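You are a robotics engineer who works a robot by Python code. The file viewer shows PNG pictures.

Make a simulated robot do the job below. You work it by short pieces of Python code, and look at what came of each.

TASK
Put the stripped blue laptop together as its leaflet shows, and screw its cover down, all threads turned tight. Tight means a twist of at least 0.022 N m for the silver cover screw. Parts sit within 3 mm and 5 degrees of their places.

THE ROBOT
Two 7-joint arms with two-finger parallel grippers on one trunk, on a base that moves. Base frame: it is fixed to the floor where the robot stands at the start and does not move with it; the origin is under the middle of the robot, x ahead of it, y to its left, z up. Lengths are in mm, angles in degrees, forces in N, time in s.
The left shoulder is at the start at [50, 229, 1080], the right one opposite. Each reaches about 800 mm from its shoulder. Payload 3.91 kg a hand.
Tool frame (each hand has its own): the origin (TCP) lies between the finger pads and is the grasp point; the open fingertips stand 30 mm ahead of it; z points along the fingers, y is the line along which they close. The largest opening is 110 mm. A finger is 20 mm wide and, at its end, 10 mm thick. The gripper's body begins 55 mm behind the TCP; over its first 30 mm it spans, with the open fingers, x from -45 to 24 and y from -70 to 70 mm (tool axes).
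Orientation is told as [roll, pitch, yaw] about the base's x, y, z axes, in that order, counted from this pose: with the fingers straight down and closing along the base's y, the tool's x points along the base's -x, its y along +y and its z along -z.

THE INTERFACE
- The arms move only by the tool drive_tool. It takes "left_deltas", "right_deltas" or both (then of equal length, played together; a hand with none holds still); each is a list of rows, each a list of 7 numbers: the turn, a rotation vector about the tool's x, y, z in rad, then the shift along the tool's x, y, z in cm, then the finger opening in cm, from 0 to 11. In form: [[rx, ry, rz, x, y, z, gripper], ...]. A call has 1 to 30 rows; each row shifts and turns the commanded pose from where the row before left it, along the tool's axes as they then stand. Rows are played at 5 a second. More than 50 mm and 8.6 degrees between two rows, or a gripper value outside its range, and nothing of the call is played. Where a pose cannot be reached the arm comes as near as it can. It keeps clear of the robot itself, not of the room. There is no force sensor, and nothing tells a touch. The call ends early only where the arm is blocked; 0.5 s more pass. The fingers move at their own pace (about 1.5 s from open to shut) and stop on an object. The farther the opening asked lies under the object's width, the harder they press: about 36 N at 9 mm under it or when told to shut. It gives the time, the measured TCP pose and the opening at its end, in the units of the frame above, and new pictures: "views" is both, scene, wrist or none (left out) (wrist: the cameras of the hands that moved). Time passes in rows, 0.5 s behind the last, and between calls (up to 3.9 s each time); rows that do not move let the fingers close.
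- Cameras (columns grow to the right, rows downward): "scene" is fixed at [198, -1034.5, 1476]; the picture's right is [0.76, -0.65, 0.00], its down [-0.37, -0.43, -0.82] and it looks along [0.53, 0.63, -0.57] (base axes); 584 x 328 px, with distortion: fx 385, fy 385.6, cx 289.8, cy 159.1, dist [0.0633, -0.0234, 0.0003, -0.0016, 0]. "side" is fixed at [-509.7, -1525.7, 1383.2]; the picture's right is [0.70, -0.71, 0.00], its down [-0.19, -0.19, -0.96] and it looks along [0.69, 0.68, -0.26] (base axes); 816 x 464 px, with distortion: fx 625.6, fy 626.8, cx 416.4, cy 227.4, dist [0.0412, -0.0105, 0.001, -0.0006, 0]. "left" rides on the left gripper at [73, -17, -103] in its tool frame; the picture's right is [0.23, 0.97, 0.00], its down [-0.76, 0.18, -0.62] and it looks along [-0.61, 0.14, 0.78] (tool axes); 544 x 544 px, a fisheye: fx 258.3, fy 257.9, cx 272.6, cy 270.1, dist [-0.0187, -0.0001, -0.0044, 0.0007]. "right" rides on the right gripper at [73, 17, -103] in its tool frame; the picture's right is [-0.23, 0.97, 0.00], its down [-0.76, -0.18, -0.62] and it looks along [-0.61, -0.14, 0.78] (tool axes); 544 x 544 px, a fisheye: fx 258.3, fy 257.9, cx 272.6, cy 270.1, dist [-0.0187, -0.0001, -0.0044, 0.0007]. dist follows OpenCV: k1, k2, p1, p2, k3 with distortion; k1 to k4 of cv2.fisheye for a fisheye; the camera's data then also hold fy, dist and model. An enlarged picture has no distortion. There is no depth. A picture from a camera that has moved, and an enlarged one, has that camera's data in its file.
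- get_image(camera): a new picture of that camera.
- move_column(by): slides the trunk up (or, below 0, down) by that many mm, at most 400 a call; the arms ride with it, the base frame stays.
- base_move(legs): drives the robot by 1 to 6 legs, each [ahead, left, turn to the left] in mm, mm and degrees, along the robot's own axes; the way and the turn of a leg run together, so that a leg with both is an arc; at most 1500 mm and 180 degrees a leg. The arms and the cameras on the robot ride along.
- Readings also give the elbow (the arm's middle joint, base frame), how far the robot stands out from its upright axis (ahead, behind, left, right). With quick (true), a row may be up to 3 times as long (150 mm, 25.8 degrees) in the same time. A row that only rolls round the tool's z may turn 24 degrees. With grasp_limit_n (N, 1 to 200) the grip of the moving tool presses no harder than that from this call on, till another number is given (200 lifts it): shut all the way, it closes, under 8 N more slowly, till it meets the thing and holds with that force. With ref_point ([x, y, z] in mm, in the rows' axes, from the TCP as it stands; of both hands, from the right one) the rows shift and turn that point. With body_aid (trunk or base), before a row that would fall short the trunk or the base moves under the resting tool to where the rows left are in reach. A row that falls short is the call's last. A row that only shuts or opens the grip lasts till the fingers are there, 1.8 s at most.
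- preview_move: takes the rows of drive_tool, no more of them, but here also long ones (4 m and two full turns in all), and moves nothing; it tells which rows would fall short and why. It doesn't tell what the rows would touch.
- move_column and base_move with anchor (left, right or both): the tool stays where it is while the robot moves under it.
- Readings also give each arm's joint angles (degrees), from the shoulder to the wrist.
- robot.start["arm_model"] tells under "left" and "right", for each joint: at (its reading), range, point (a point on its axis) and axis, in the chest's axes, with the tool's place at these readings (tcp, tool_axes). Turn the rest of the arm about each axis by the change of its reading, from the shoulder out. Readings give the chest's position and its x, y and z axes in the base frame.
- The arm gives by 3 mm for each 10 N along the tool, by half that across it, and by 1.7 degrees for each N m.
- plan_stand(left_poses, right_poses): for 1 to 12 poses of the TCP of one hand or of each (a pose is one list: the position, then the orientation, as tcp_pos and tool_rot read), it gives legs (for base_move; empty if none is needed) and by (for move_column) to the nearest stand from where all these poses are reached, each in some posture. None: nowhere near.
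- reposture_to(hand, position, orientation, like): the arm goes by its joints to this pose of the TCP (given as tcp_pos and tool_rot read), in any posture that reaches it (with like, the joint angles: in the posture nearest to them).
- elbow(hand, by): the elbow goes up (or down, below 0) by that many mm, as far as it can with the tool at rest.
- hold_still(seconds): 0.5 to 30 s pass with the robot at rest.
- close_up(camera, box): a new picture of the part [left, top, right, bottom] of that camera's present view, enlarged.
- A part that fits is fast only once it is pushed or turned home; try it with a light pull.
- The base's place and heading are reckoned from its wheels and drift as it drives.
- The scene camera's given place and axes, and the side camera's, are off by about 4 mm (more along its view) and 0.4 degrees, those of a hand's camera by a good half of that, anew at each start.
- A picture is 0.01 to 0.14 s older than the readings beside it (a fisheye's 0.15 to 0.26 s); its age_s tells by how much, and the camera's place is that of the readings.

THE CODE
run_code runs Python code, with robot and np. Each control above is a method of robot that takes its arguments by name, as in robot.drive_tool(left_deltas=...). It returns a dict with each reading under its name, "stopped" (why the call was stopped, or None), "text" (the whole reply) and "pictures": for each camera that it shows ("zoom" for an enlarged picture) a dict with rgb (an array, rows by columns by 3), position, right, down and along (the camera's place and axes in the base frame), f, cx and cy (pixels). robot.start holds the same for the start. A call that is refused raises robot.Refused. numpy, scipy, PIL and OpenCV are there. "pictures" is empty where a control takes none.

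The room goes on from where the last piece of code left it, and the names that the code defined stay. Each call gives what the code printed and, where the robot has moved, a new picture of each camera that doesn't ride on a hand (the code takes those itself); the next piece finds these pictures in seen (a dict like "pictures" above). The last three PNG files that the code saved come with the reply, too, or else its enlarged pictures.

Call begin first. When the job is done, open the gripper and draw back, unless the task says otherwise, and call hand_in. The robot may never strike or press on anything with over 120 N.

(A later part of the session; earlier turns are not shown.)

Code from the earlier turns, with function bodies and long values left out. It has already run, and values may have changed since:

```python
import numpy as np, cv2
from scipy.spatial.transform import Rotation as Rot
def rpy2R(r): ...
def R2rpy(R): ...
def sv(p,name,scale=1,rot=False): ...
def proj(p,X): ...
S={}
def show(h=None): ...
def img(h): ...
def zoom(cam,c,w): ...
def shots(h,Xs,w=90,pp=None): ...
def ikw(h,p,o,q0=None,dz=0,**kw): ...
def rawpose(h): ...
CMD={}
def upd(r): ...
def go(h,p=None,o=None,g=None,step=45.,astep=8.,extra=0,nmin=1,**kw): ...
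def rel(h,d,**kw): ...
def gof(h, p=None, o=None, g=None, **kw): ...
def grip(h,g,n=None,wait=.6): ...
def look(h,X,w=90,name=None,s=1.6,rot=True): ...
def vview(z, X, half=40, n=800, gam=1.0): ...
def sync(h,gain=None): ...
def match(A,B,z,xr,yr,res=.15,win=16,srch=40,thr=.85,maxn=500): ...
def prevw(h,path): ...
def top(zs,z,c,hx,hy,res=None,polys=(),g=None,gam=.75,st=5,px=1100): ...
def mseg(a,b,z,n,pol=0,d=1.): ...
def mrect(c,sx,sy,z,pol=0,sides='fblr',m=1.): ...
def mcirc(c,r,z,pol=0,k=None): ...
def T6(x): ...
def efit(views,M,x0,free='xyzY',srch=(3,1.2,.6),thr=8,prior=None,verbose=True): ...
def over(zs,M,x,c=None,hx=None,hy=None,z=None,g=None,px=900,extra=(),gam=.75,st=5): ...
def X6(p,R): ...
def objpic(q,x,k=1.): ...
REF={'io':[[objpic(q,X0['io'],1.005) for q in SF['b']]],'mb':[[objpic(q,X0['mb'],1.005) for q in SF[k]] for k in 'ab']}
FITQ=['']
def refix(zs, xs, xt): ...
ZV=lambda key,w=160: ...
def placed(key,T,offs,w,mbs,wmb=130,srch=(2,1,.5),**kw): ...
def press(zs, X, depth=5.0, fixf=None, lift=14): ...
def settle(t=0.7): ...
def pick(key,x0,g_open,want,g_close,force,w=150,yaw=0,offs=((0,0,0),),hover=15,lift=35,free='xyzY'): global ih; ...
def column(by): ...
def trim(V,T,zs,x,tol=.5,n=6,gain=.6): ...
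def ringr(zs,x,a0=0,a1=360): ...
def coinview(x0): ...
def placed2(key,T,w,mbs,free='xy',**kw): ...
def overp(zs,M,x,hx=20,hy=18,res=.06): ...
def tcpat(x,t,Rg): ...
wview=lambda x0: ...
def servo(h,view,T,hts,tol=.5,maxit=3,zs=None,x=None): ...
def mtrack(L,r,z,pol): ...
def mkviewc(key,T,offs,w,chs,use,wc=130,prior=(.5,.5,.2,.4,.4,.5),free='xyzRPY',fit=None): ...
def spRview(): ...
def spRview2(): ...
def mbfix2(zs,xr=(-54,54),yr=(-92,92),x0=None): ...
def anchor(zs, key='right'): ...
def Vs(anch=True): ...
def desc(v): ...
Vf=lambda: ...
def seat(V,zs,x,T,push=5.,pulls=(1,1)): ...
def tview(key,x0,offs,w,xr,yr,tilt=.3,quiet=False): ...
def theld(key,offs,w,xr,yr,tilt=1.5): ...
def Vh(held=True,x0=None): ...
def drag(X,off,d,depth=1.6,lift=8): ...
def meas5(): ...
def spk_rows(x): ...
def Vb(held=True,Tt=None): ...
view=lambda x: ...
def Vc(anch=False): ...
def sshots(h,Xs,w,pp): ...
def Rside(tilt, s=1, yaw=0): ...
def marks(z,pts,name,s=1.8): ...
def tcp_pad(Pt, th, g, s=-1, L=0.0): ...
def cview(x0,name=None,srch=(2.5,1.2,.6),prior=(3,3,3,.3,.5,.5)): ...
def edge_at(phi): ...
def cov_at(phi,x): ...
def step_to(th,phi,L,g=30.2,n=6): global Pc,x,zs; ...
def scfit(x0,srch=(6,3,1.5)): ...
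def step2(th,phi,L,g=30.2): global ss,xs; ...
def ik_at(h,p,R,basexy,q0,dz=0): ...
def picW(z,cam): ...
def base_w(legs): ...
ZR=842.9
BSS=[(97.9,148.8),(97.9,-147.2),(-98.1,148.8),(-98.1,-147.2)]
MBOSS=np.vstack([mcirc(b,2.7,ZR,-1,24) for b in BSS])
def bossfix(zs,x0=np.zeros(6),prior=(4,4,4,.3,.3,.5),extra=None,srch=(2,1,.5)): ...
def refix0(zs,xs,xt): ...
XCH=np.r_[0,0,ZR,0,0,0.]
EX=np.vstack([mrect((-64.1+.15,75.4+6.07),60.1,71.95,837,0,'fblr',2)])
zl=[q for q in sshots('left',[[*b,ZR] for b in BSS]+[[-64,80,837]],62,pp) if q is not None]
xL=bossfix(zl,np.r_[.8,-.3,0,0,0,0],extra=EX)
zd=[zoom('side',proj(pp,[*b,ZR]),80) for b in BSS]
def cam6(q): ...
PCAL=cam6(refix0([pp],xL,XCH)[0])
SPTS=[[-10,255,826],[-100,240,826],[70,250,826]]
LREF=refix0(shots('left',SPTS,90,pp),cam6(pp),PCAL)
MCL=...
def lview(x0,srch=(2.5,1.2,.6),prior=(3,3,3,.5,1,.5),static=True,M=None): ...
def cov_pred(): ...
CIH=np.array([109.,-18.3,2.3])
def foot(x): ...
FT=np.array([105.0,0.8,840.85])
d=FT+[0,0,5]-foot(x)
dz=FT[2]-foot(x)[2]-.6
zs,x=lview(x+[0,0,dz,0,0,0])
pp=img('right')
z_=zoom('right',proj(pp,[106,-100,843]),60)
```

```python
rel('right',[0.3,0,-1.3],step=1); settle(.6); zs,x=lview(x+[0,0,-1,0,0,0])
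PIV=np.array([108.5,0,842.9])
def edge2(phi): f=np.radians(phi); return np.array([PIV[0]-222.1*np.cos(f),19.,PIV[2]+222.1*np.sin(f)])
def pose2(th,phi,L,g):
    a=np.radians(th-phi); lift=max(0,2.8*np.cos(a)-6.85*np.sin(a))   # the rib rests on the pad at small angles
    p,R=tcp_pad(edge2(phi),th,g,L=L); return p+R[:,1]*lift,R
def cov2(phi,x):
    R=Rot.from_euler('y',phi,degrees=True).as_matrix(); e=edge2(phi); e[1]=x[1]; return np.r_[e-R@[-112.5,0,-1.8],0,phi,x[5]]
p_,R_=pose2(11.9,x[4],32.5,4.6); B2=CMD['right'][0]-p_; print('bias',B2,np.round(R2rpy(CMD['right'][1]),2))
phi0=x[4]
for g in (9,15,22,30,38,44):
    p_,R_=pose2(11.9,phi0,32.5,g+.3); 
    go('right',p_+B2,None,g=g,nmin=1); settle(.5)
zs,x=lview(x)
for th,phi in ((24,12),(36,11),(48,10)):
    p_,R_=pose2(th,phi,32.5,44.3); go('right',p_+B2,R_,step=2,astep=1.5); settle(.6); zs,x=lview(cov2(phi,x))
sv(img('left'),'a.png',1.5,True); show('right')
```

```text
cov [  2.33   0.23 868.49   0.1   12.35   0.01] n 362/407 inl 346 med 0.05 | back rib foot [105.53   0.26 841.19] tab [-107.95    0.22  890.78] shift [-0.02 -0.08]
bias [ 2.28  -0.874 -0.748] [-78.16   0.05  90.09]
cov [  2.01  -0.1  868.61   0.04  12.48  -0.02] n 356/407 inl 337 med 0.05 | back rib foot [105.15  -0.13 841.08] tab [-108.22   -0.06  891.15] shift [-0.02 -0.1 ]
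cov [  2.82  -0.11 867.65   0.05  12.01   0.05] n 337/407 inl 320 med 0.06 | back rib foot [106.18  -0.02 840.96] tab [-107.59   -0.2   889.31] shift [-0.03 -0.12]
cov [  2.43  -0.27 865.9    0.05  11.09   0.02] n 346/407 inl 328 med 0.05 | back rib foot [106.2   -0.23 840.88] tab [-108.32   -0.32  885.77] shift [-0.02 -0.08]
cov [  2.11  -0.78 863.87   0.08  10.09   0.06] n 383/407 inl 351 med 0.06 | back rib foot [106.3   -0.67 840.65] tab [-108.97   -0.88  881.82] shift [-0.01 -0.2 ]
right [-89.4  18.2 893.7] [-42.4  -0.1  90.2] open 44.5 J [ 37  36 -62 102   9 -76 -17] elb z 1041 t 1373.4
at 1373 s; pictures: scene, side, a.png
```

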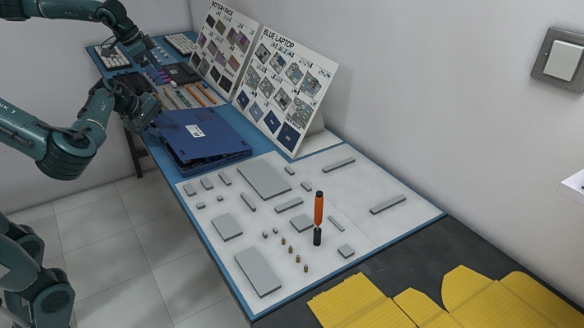

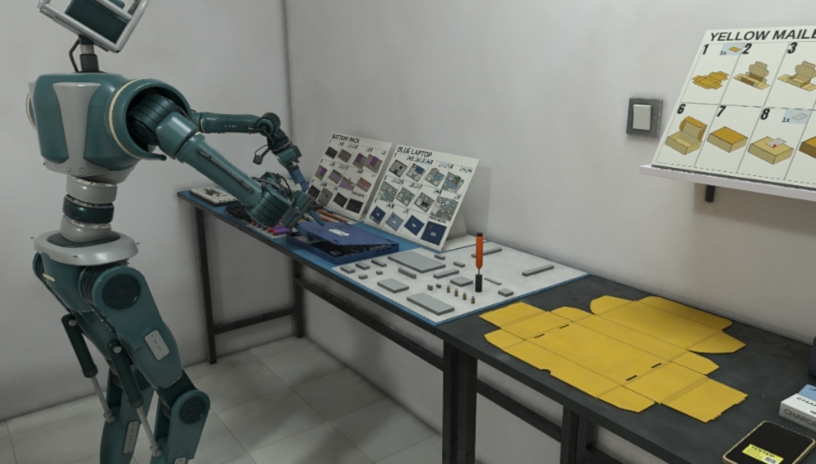

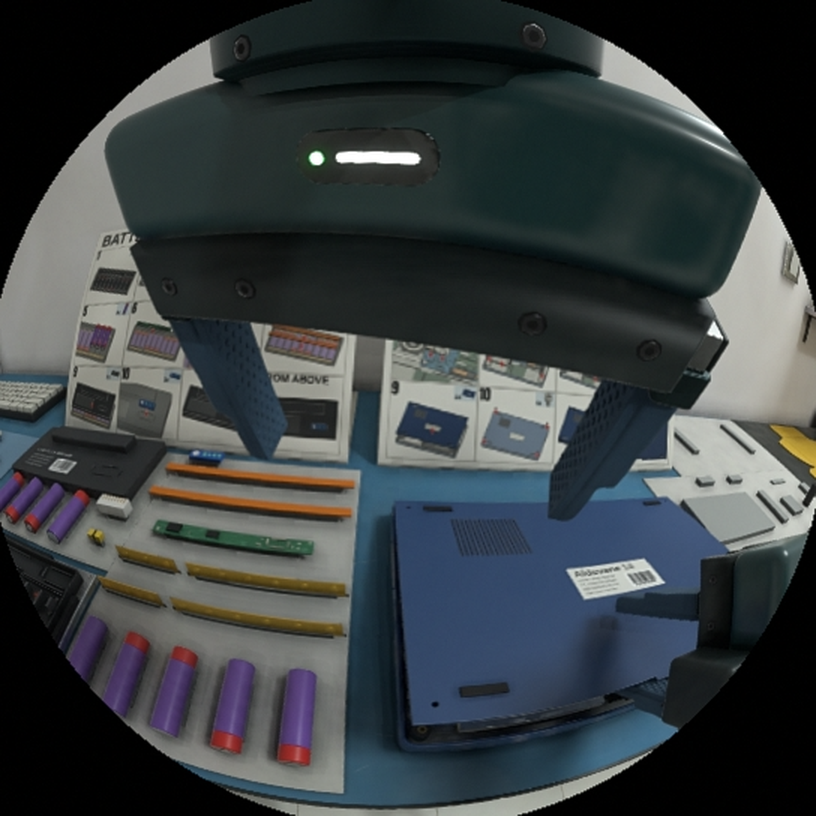

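```python
B2=B2+[0,1.9,0]; PIV[0]=109.5; B2[0]-=1.0
rel('right',[0,1.9,0],step=1); settle(.6); zs,x=lview(x)
for phi,L in ((7.5,22),(5,12),(3,6.5)):
    p_,R_=pose2(48,phi,L,44.8); go('right',p_+B2,R_,step=1.6); settle(.6); zs,x=lview(cov2(phi,x),srch=(3.5,1.5,.6))
p,R=rawpose('right'); P=p+R@[0,22.4,29.4]; print(P)
pp=img('right'); z_=zoom('right',proj(pp,P+[0,-10,0]),70); sv(vview(z_,P+[0,-10,0],24,1000,.55),'a.png')
look('scene',[60,-155,845],50,'b',1.7)
```

```text
cov [  1.97   0.33 864.18   0.08  10.11   0.02] n 383/407 inl 351 med 0.05 | back rib foot [106.16   0.37 840.93] tab [-109.09    0.3   882.15] shift [-0.02 -0.09]
cov [  0.9   -0.07 859.34   0.08   7.54   0.1 ] n 377/407 inl 369 med 0.06 | back rib foot [106.02   0.13 840.79] tab [-110.87   -0.27  872.31] shift [-0.01 -0.15]
cov [  0.49  -0.13 854.98   0.04   5.23   0.07] n 387/407 inl 372 med 0.05 | back rib foot [106.27  -0.01 840.68] tab [-111.71   -0.26  863.44] shift [-0.01 -0.12]
cov [  0.28  -0.21 850.69   0.1    3.06   0.07] n 387/407 inl 360 med 0.05 | back rib foot [106.53  -0.07 840.4 ] tab [-112.16   -0.35  854.9 ] shift [-0.01 -0.13]
[-106.631   18.909  847.179]
at 1380 s; pictures: scene, side, a.png, b.png
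```

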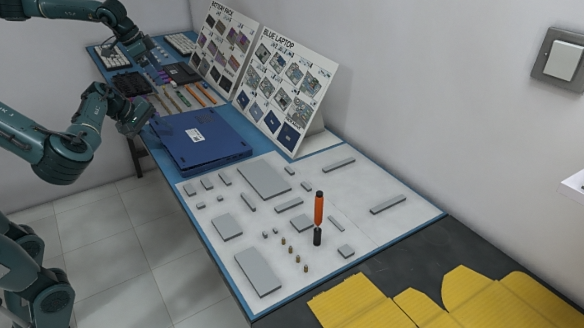

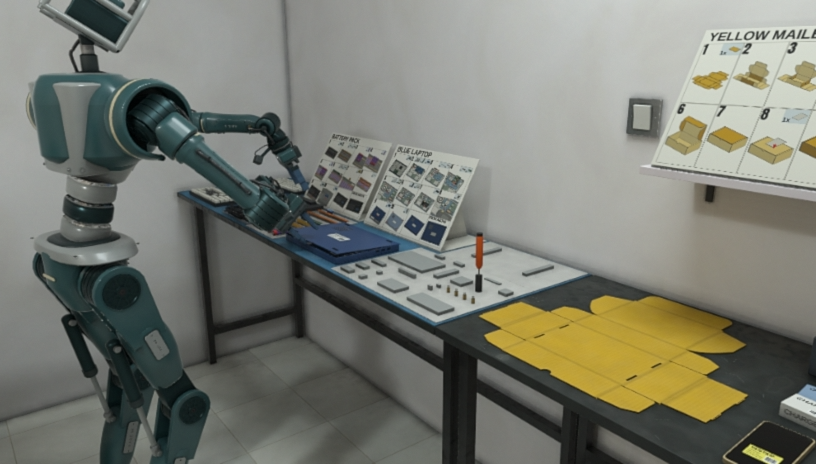

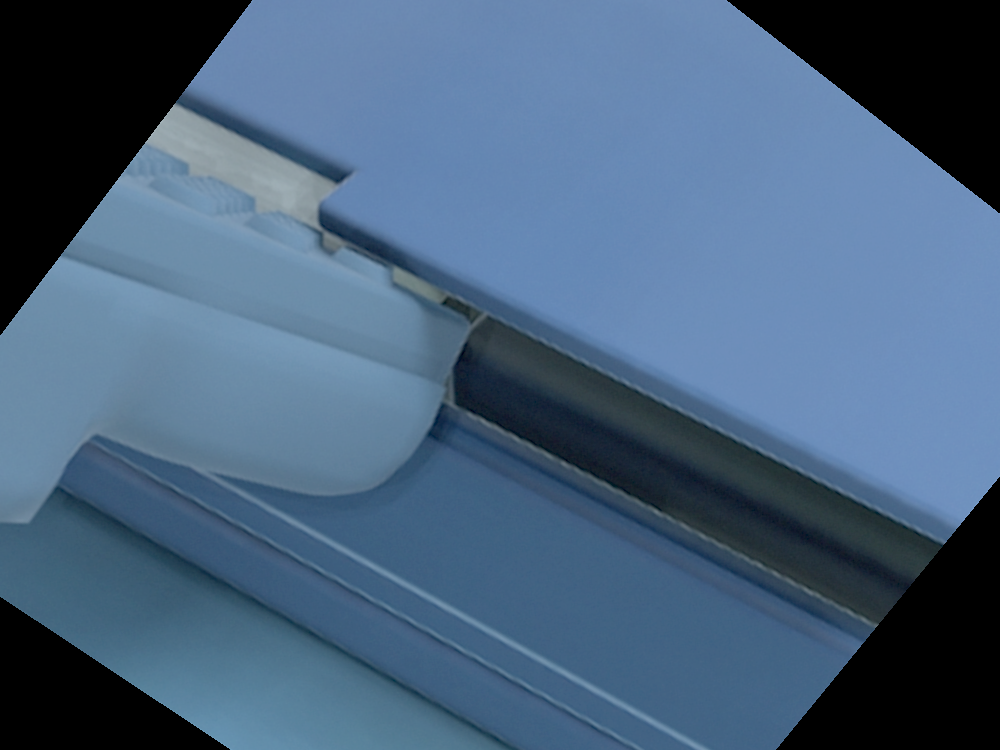

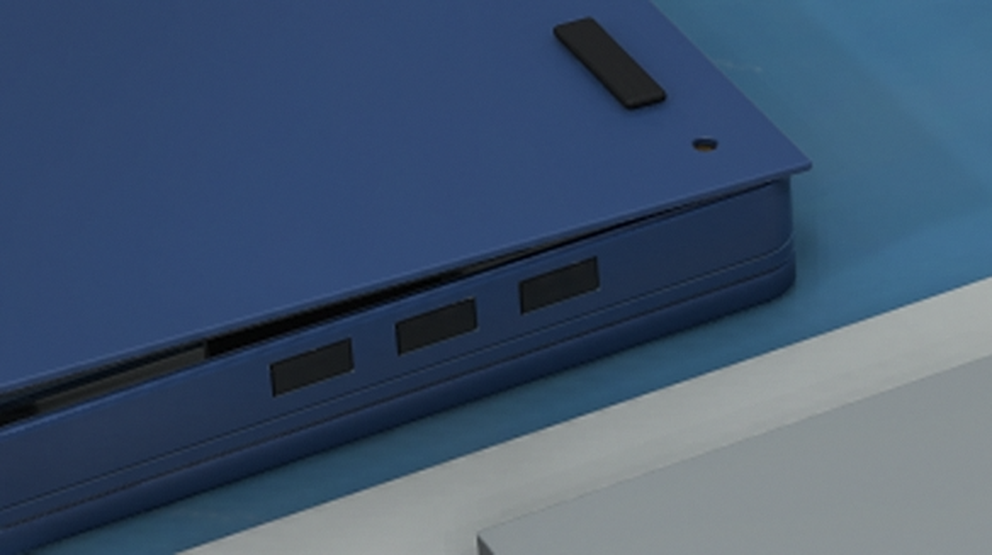

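```python
rel('right',[0,1.0,0],step=1); settle(.5); B2[1]+=1.0
rel('right',[-2.2,0,0],step=.8); settle(.5)
rel('right',[-1.6,0,-3.5],step=.8); settle(.6); zs,x=lview(cov2(1.7,x),srch=(3.5,1.5,.6))
rel('right',[-0.4,0,-4.5],step=.8); settle(.6); zs,x=lview(cov2(.4,x),srch=(3.5,1.5,.6))
p,R=rawpose('right'); P=p+R@[0,22.4,29.4]; print(P)
pp=img('right'); z_=zoom('right',proj(pp,P+[0,-10,0]),70); sv(vview(z_,P+[0,-10,0],24,1000,.55),'a.png')
look('scene',[0,-155,845],70,'b',1.7)
```

```text
cov [ -0.02   0.41 846.95   0.1    1.08   0.1 ] n 387/407 inl 366 med 0.06 | back rib foot [106.52   0.6  840.34] tab [-112.54    0.22  847.27] shift [-0.01 -0.14]
cov [  0.11   0.56 844.59   0.05  -0.14   0.06] n 379/407 inl 336 med 0.06 | back rib foot [106.77   0.67 840.26] tab [-112.39    0.45  842.51] shift [ 0.01 -0.1 ]
[-111.444   21.245  840.585]
at 1387 s; pictures: scene, side, a.png, b.png
```

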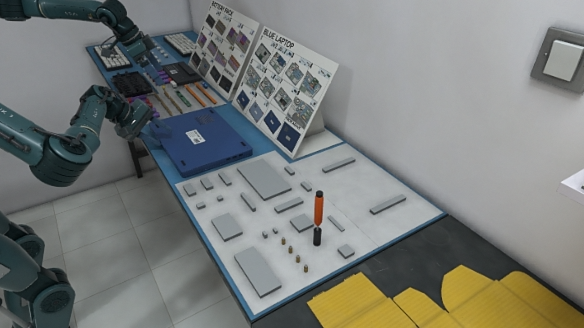

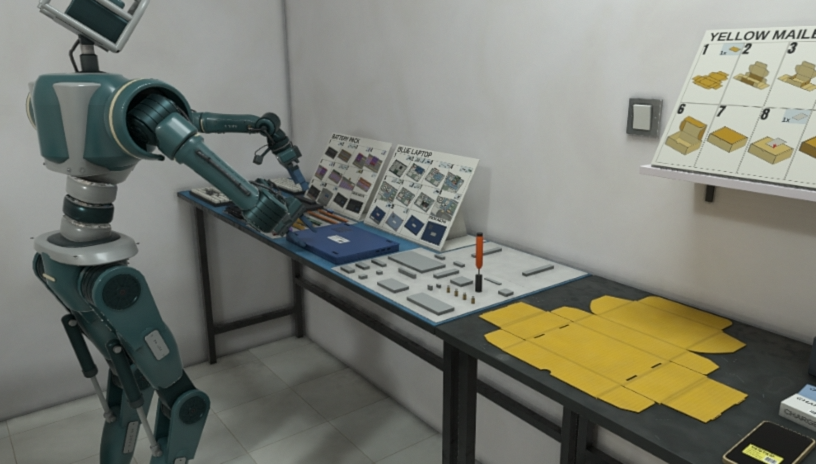

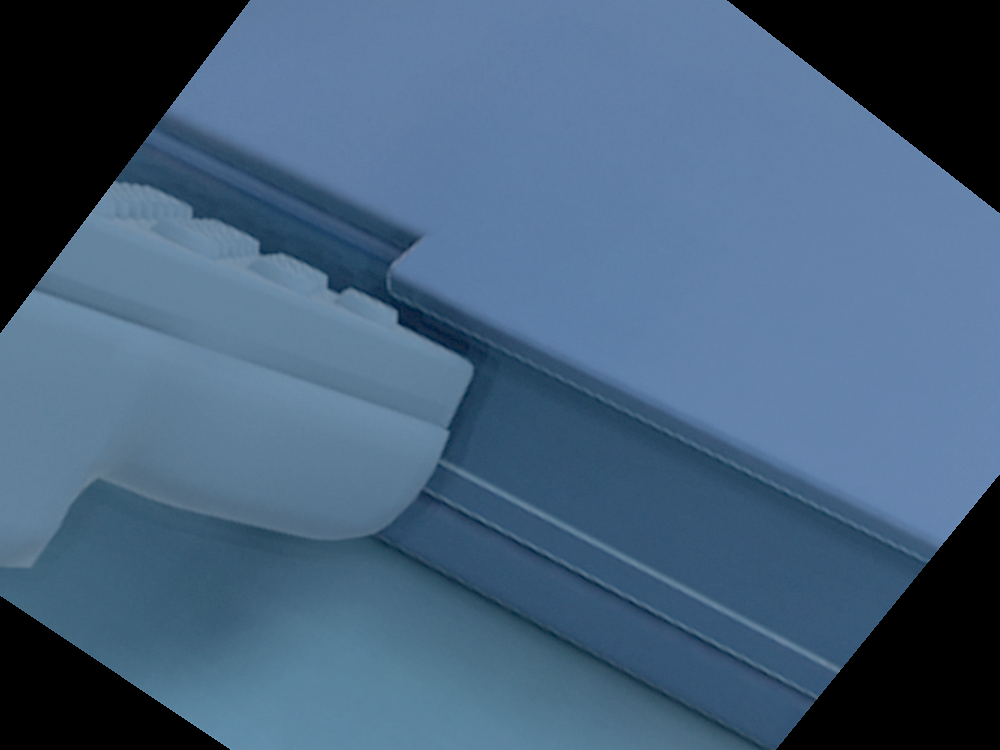

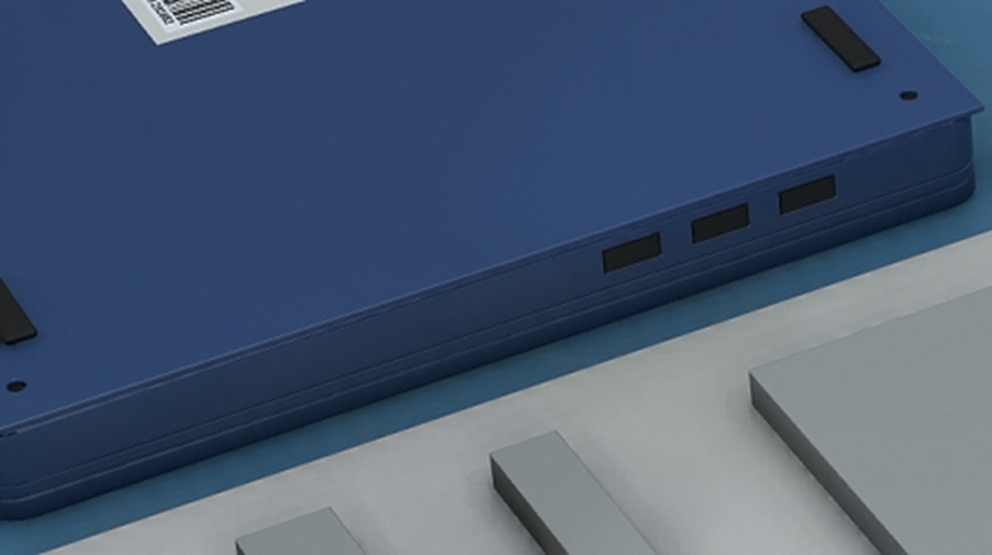

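```python
rel('right',[-10,0,-1],step=2); rel('right',[-15,0,25],step=8); rel('right',[0,0,50],step=20)
zs,x=lview(x); XC0=x.copy()
Rp=Rside(75,-1); Pt=np.array([0.5,0,844.7])
path=[(Pt-Rp@[0,0,29.4]+[-50,0,60],Rp),(Pt-Rp@[0,0,29.4]+[0,0,-8],Rp)]
prevw('right',path)
q0=S['right_joint angles']
for p_,R_ in path: q0,e,el=ikw('right',p_,R_,q0=q0); print(np.round(q0),e)
```

```text
cov [  0.15   0.62 844.57   0.06  -0.05  -0.01] n 380/407 inl 350 med 0.05 | back rib foot [106.81   0.6  840.06] tab [-112.35    0.64  842.67] shift [-0.1  -0.19]
every row is in reach
[ 48.  31. -49.  86.  41. -92. -39.] 1.1744201148427304e-05
[ 54.  26. -60.  64.  46. -75. -44.] 3.347662937388063e-05
at 1391 s; pictures: scene, side, 3404_zoom.png, 3405_zoom.png, 3406_zoom.png
```

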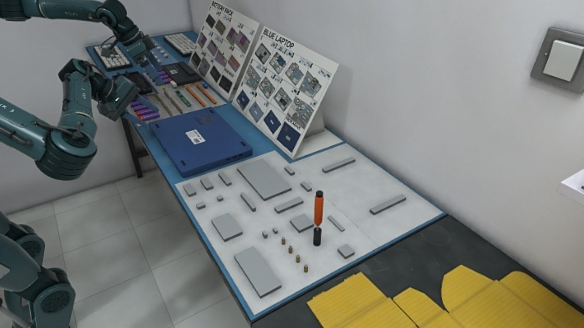

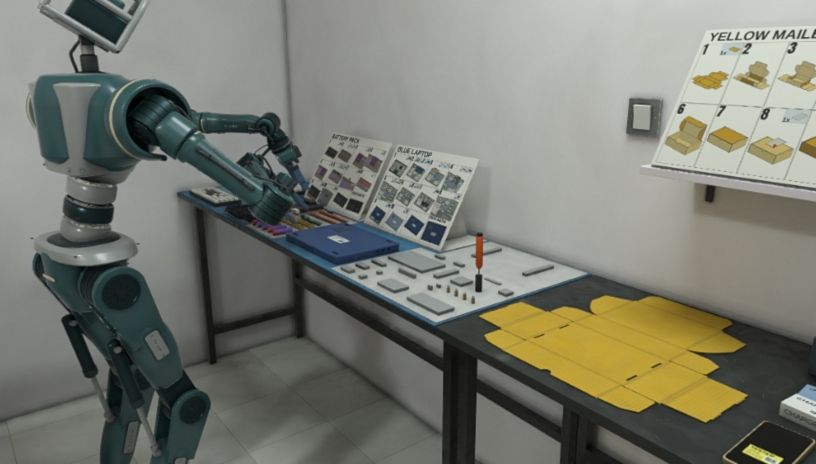

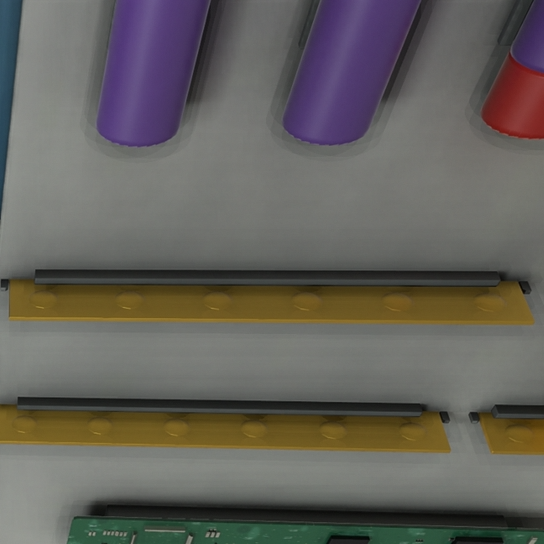

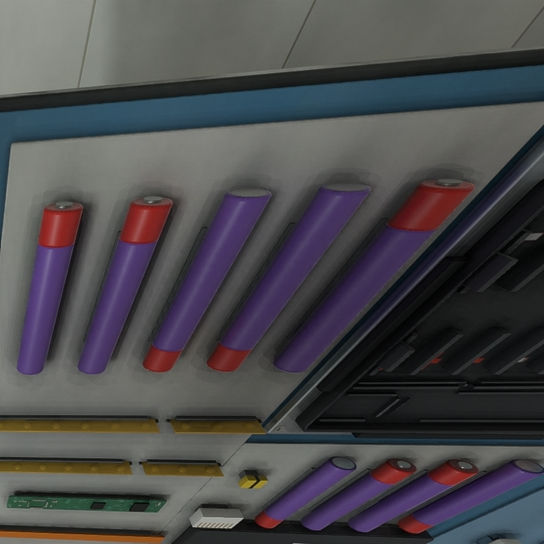

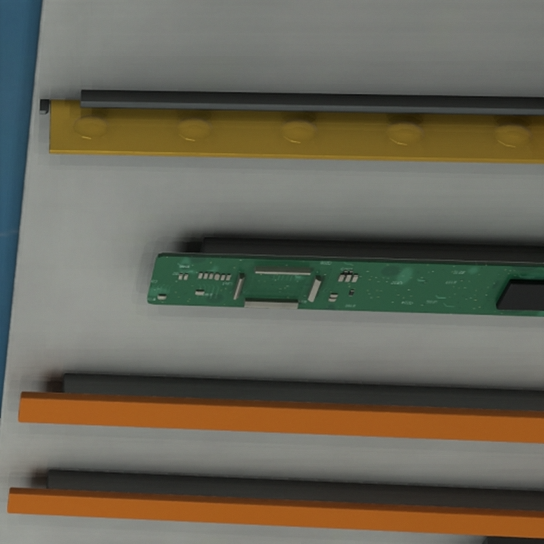

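```python
grip('right',0,10,wait=.3)
go('right',Pt-Rp@[0,0,29.4]+[-50,0,60],Rp,step=20,astep=5); gof('right',Pt-Rp@[0,0,29.4]+[0,0,8],step=12)
rel('right',[0,0,-12.5],step=1.2); settle(1.0); p,R=rawpose('right'); print('tip',p+R@[0,0,29.4],'cmd',CMD['right'][0]+Rp@[0,0,29.4])
rel('right',[0,0,20],step=3); go('right',tcp_pad((-122,10,880),48,44)[0],Rside(48,-1),g=44,step=20,astep=5); settle(.8)
zs,x=lview(XC0); sv(img('left'),'a.png',1.5,True)
```

```text
tip [ -0.072   0.145 846.429] cmd [  0.5  -0.  840.2]
cov [ -0.02   0.78 844.44   0.08  -0.08   0.03] n 383/407 inl 338 med 0.06 | back rib foot [106.63   0.84 839.99] tab [-112.52    0.73  842.49] shift [ 0.13 -0.22]
at 1409 s; pictures: scene, side, a.png
```

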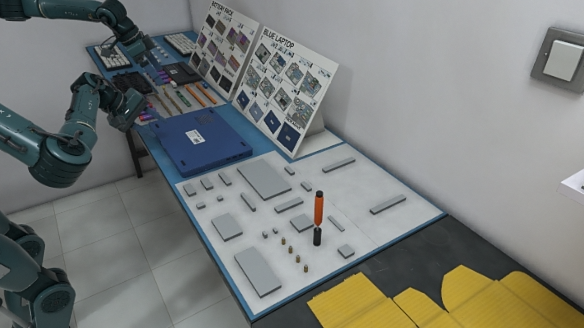

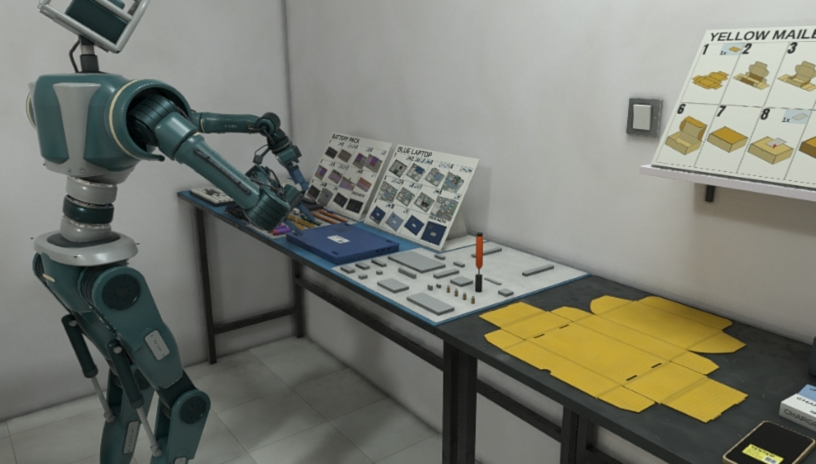

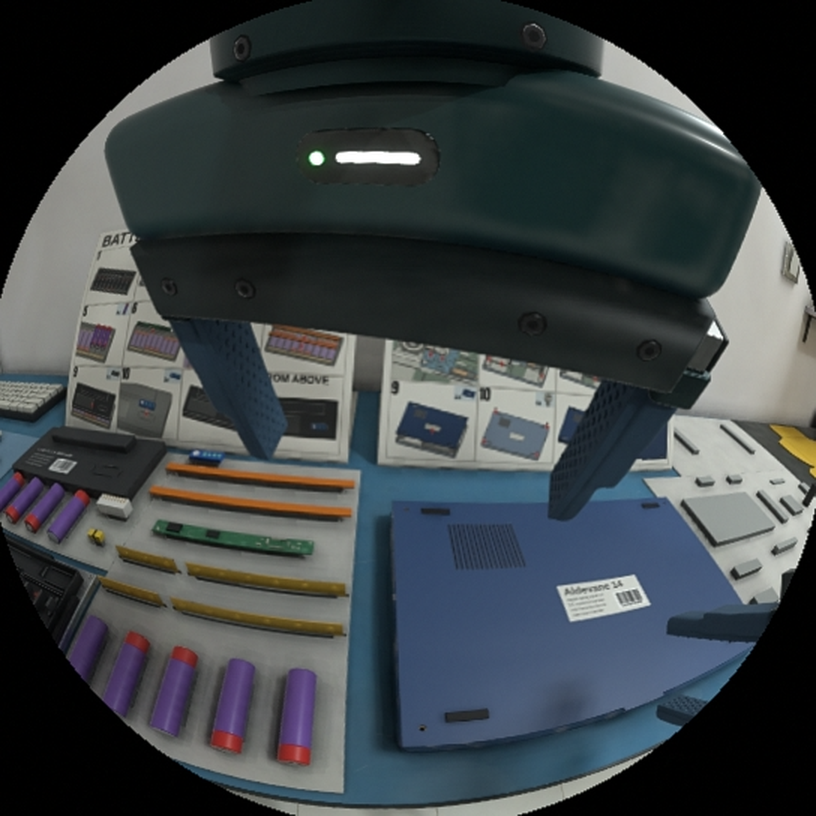

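```python
def tipW(): p,R=rawpose('right'); return p+R@[0,22.4,29.4]
gof('right',*tcp_pad((-117,8,839.0),48,44.8),step=6); print(tipW())
rel('right',[6.2,0,0],step=1); settle(.6); print(tipW())
pp=img('right'); z_=zoom('right',proj(pp,[-112,-15,843]),70); a0=vview(z_,[-112,-15,843],20,700,.55)
rel('right',[0,0,3.6],step=.8); settle(.5); print(tipW())
pp=img('right'); z_=zoom('right',proj(pp,[-112,-15,843]),70); a1=vview(z_,[-112,-15,843],20,700,.55)
zs,x=lview(x)
rel('right',[-2,0,-3],step=1); rel('right',[-8,0,0],step=2); settle(.5)
zs,x=lview(x)
sv(np.hstack([a0,a1]),'a.png')
```

```text
[-116.122    6.758  839.753]
[-111.709    9.034  839.253]
[-112.248    7.667  840.143]
cov [ -0.06   0.76 844.45   0.06  -0.09   0.01] n 383/407 inl 343 med 0.07 | back rib foot [106.6    0.78 840.01] tab [-112.56    0.74  842.47] shift [ 0.11 -0.23]
cov [  0.23   0.43 844.05  -0.06  -0.26  -0.04] n 383/407 inl 344 med 0.08 | back rib foot [106.9    0.35 839.95] tab [-112.26    0.51  841.74] shift [ 0.15 -0.23]
at 1421 s; pictures: scene, side, a.png
```

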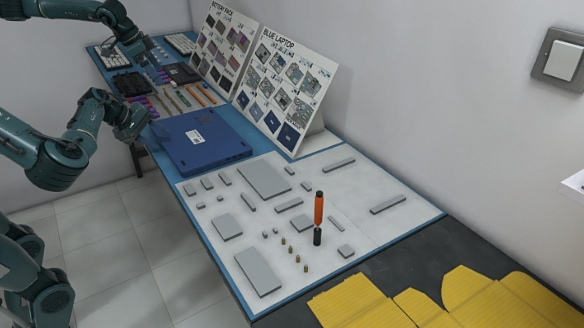

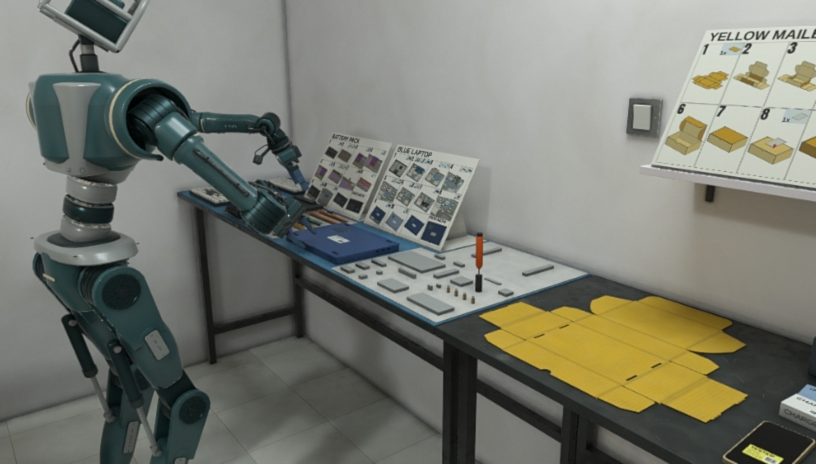

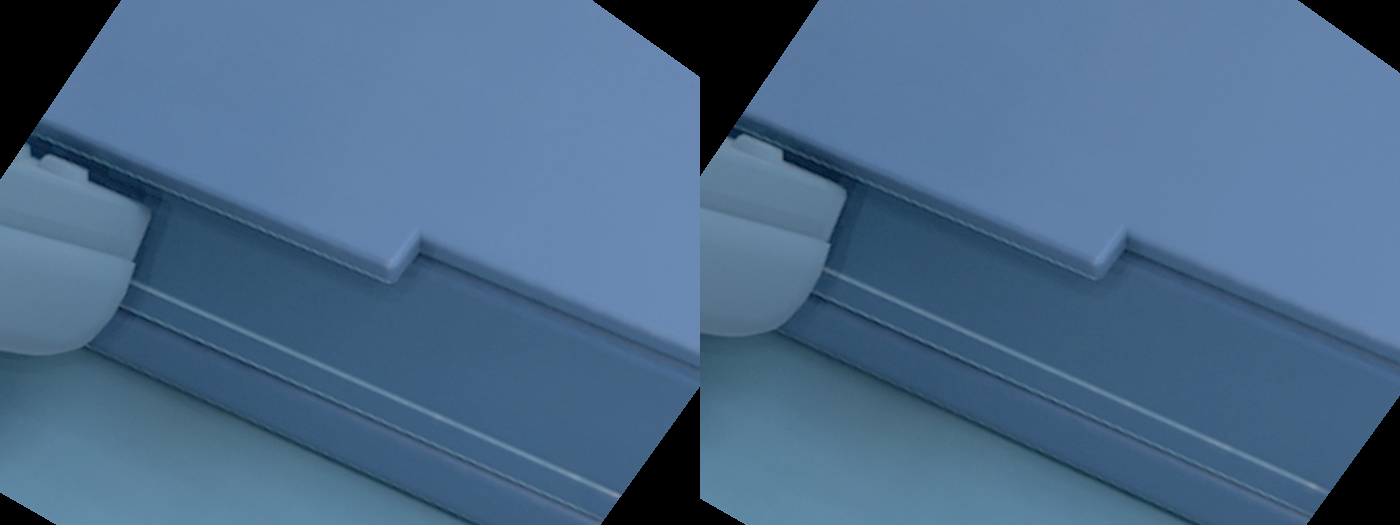

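```python
rel('right',[-15,0,15],step=8); rel('right',[-20,-30,70],step=20)
gof('left',[-236,382,1130],[0,0,0],step=35,astep=6)
go('right',[-200,-130,1020],[0,0,90],step=25,astep=6); gof('right',[-210,-170,1020],[0,0,0],g=60); show()
for bxy in [(-427,-25),(-415,20),(-420,0)]:
    print(bxy)
    for nm,p_ in [('BL',(98,149,880)),('BL',(98,149,950)),('FR',(-98,-147,880)),('FR',(-98,-147,1010)),('s4',(-3,-600,868)),('sd',(63,-551,935)),('sd',(63,-551,1020))]:
        print('  ',nm,ik_at('right',p_,rpy2R([0,0,0]),bxy,[70,50,-95,100,70,-70,60]))
```

```text
left [-235.1  382.6 1129.6] [ 0.2 -0.3 -0.2] open 109.9 J [  90   44  -76  100  -88  103 -137] elb z 1248 t 1434.2
right [-210.9 -169.7 1017.9] [-0.3  0.1  0. ] open 59.5 J [  34   71  -34  121   78 -100   54] elb z 1162 t 1434.2
(-427, -25)
   BL (array([ 71., -12., -92.,  31.,  78., -76.,  59.]), np.float64(0.0), array([ -70.,  -88., 1148.]))
   BL (array([ 78.,  -7., -89.,  43.,  80., -83.,  64.]), np.float64(0.0), array([ -49., -110., 1180.]))
   FR (array([ 63.,  56., -99., 129.,  57., -76.,  92.]), np.float64(0.0), array([-105., -436., 1154.]))
   FR (array([ 80.,  60., -91., 140.,  80., -88.,  93.]), np.float64(0.0), array([ -99., -447., 1215.]))
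   s4 (array([  69.,   90., -108.,   71.,  105.,  -54.,  -11.]), np.float64(0.0), array([-239., -534., 1232.]))
   sd (array([ 76.,  86., -98.,  73.,  96., -69.,  -1.]), np.float64(0.0), array([-217., -527., 1232.]))
   sd (array([  94.,   90., -100.,   77.,   91.,  -84.,    0.]), np.float64(0.0), array([-236., -534., 1242.]))
(-415, 20)
   BL (array([ 70.,   2., -91.,  54.,  75., -78.,  68.]), np.float64(0.0), array([ -31., -113., 1140.]))
   BL (array([ 78.,   5., -90.,  62.,  79., -83.,  71.]), np.float64(0.0), array([ -17., -126., 1178.]))
   FR (array([ 60.,  66., -99., 133.,  55., -73.,  87.]), np.float64(0.0), array([-129., -429., 1169.]))
   FR (array([ 127.,   58., -143.,  140.,   88.,  -63.,   86.]), np.float64(18.8), array([-110., -408., 1334.]))
   s4 (array([  79.,   89., -121.,   61.,  114.,  -53.,  -23.]), np.float64(0.0), array([-223., -488., 1230.]))
   sd (array([ 76.,  87., -99.,  66., 100., -68., -10.]), np.float64(0.0), array([-210., -484., 1233.]))
   sd (array([  94.,   91., -100.,   70.,   92.,  -84.,   -8.]), np.float64(0.0), array([-230., -490., 1242.]))
(-420, 0)
   BL (array([ 71.,  -4., -92.,  46.,  77., -76.,  65.]), np.float64(0.0), array([ -44., -105., 1145.]))
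   BL (array([ 78.,  -0., -90.,  55.,  80., -83.,  69.]), np.float64(0.0), array([ -28., -121., 1179.]))
   FR (array([ 61.,  61., -99., 131.,  56., -74.,  89.]), np.float64(0.0), array([-117., -433., 1161.]))
   FR (array([ 125.,   53., -141.,  140.,   88.,  -61.,   91.]), np.float64(10.7), array([ -98., -406., 1344.]))
   s4 (array([  75.,   90., -115.,   66.,  110.,  -53.,  -17.]), np.float64(0.0), array([-231., -509., 1231.]))
   sd (array([ 76.,  87., -99.,  69.,  98., -68.,  -6.]), np.float64(0.0), array([-214., -503., 1233.]))
   sd (array([  93.,   91., -100.,   74.,   92.,  -84.,   -4.]), np.float64(0.0), array([-233., -510., 1242.]))
at 1434 s; pictures: scene, side
```

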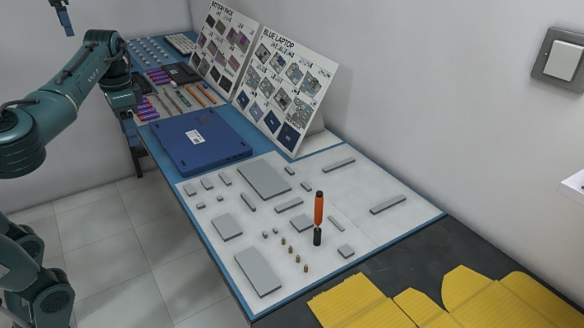

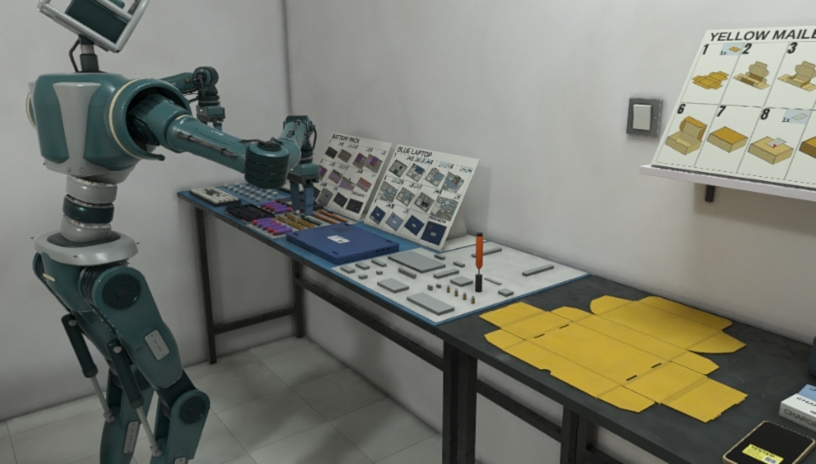

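```python
base_w([(219,-78)])
gof('right',[45,-15,985],[0,0,0],g=110,step=25); settle(.8); show()
XCOV=np.array([-0.1,0.8,844.6,0,0,0])
MCT=np.vstack([mrect((-12.03-.24,-5.18+.18),35.2,80.2,0.05,-1,'fblr',1)]+[mcirc((sx*98,sy*148),1.85,0,1,20) for sx in(-1,1) for sy in(-1,1)]*2)
pp=img('right'); zc=[q for q in sshots('right',[[-12,-5,845]]+[[*b,845] for b in BSS],80,pp) if q is not None]; print(len(zc))
x=efit(zc,MCT,XCOV,'xyzRPY',(4,2,1,.5),prior=(5,5,3,.2,.2,1))
zc=refix(zc,x,XCOV); REF['cov2']=[objpic(q,XCOV) for q in zc]
sv(np.hstack([top(zc,844.6,b,5,5,px=300,st=2) for b in BSS]),'a.png')
```

```text
[[ 195. -127.    0.]]
[228.6, 3.7, 5.6] [-426.753    4.928 1244.9  ]
left [ -21.4  310.7 1130.6] [ 0.1 -0.2 -0.1] open 109.9 J [  90   44  -76  100  -88  103 -137] elb z 1250 t 1442.0
right [ 44.8 -14.9 984.3] [-0.2  0.1  0.1] open 109.7 J [  60   31  -63  100   66 -103   73] elb z 1113 t 1442.0
3
fit [ -1.11   1.73 845.13   0.13  -0.09   0.1 ] n 266/382 inl 262 med 0.04
at 1442 s; pictures: scene, side, a.png
```

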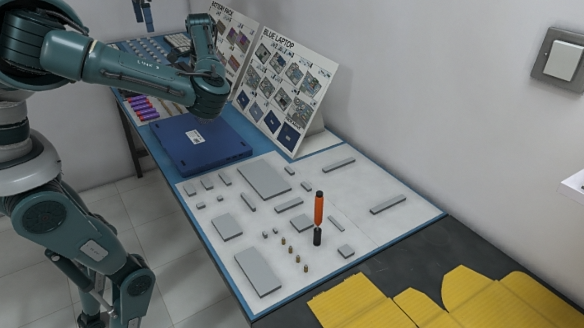

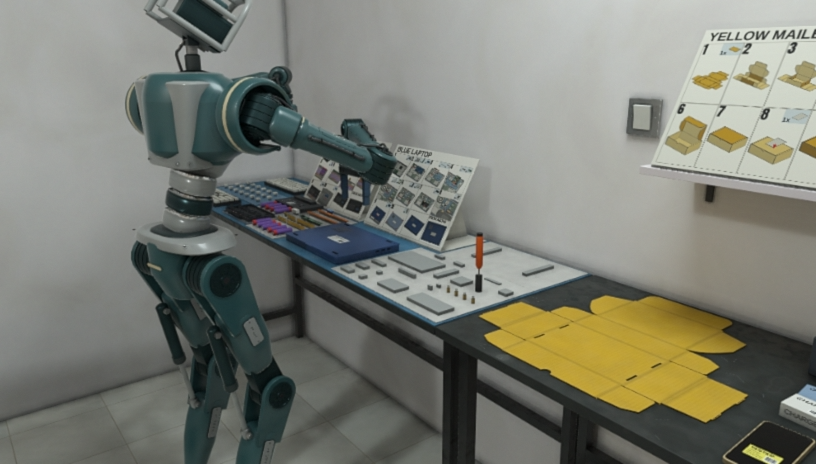

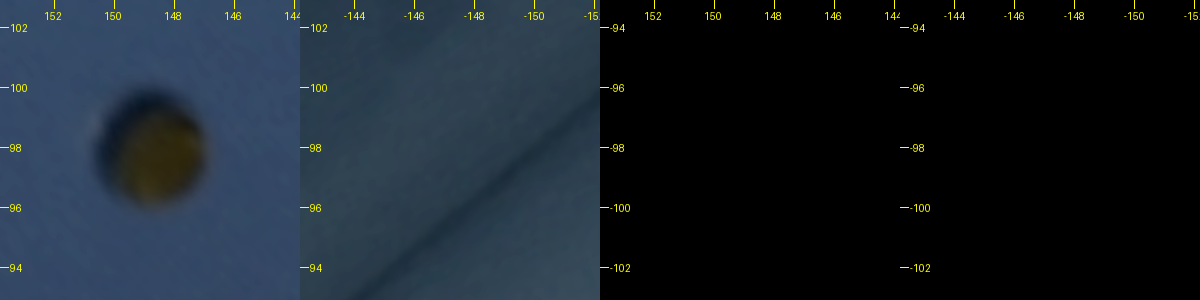

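```python
upd(robot.elbow(hand='right',by=70)); settle(.6); sync('right',1)
go('right',[-20,-330,1000],step=35); gof('right',[-22,-520,880],g=60,step=20); settle(.6); show('right')
pp=img('right'); sv(pp,'a.png',1.5,True)
SC=np.array([[-3,y,840.] for y in(-510,-540,-570,-600)])
sA=[zoom('right',proj(pp,X-[0,0,4]),45) for X in SC]
sv(np.hstack([vview(q,X-[0,0,4],12,600,.8) for q,X in zip(sA[:2],SC)]),'b.png')
print(sA[0]['position'])
```

```text
right [ -22.5 -520.8  877.7] [-0.3 -0.2 -0.1] open 59.9 J [ 60  96 -97  87  95 -53   3] elb z 1247 t 1453.5
[ -94.001 -501.9    985.255]
at 1453 s; pictures: scene, side, a.png, b.png
```

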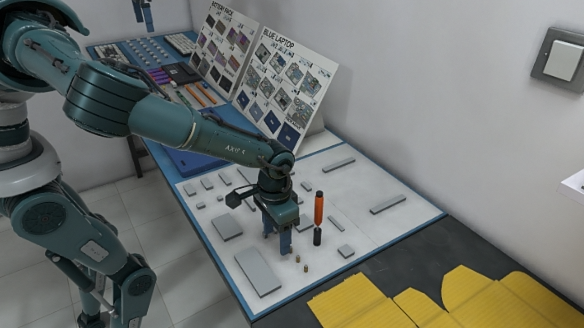

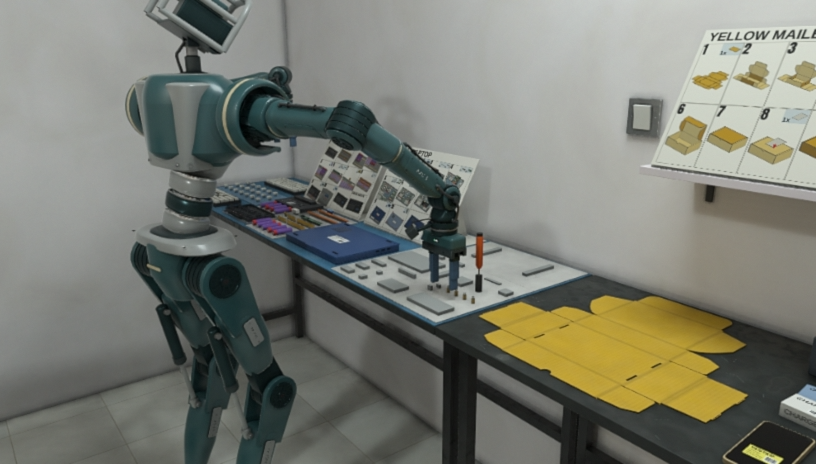

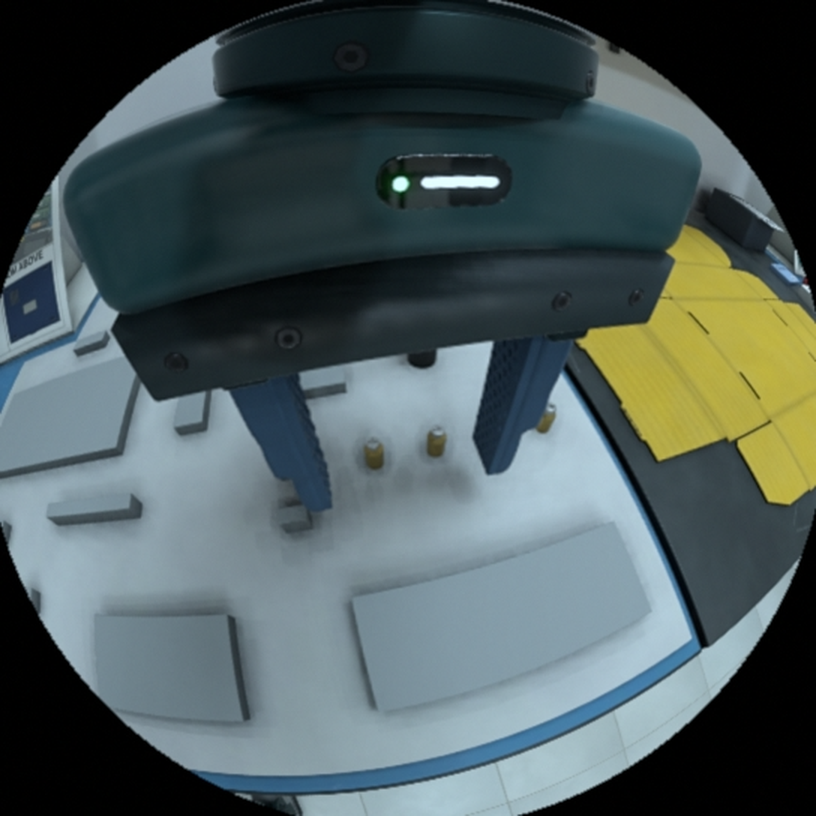

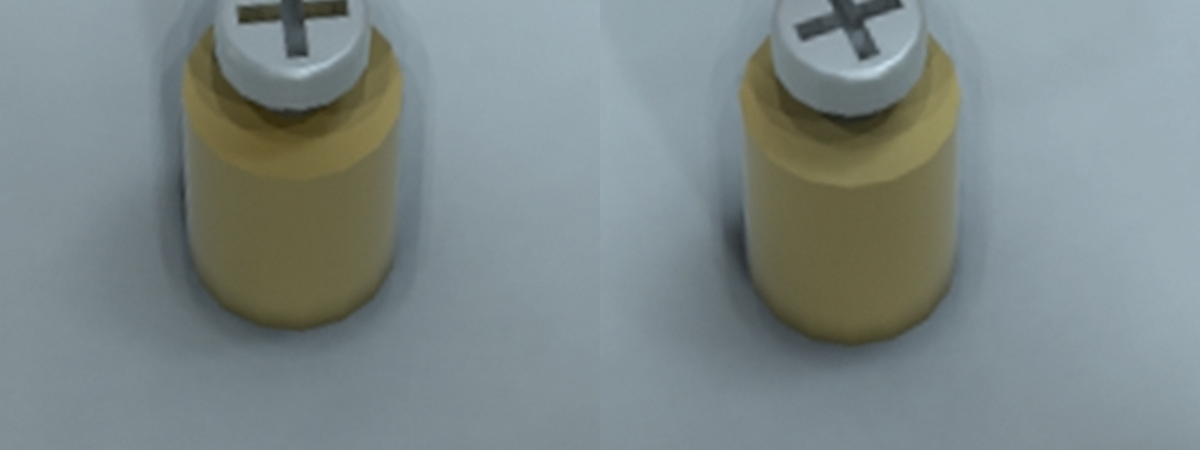

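```python
sA=[zoom('right',proj(pp,X+[2,0,0]),45) for X in SC]
rel('right',[-30,20,30],step=15); gof('right',[-25,-545,893],[0,-50,0],g=110,step=15,astep=5); settle(.6); show('right')
pp=img('right'); sv(pp,'a.png',1.5,True)
sB=[zoom('right',proj(pp,X+[2,0,-2]),45) for X in SC]; print(sB[0]['position'])
sv(np.vstack([np.hstack([vview(q,X+[2,0,0],11,400,.8) for q,X in zip(s_,SC)]) for s_ in (sA,sB)]),'b.png')
```

```text
right [ -25.6 -545.6  891.8] [  0.1 -50.3   0. ] open 109.5 J [  70  108 -128   95   85   18    6] elb z 1264 t 1459.3
[-152.894 -527.649  903.656]
at 1459 s; pictures: scene, side, a.png, b.png
```

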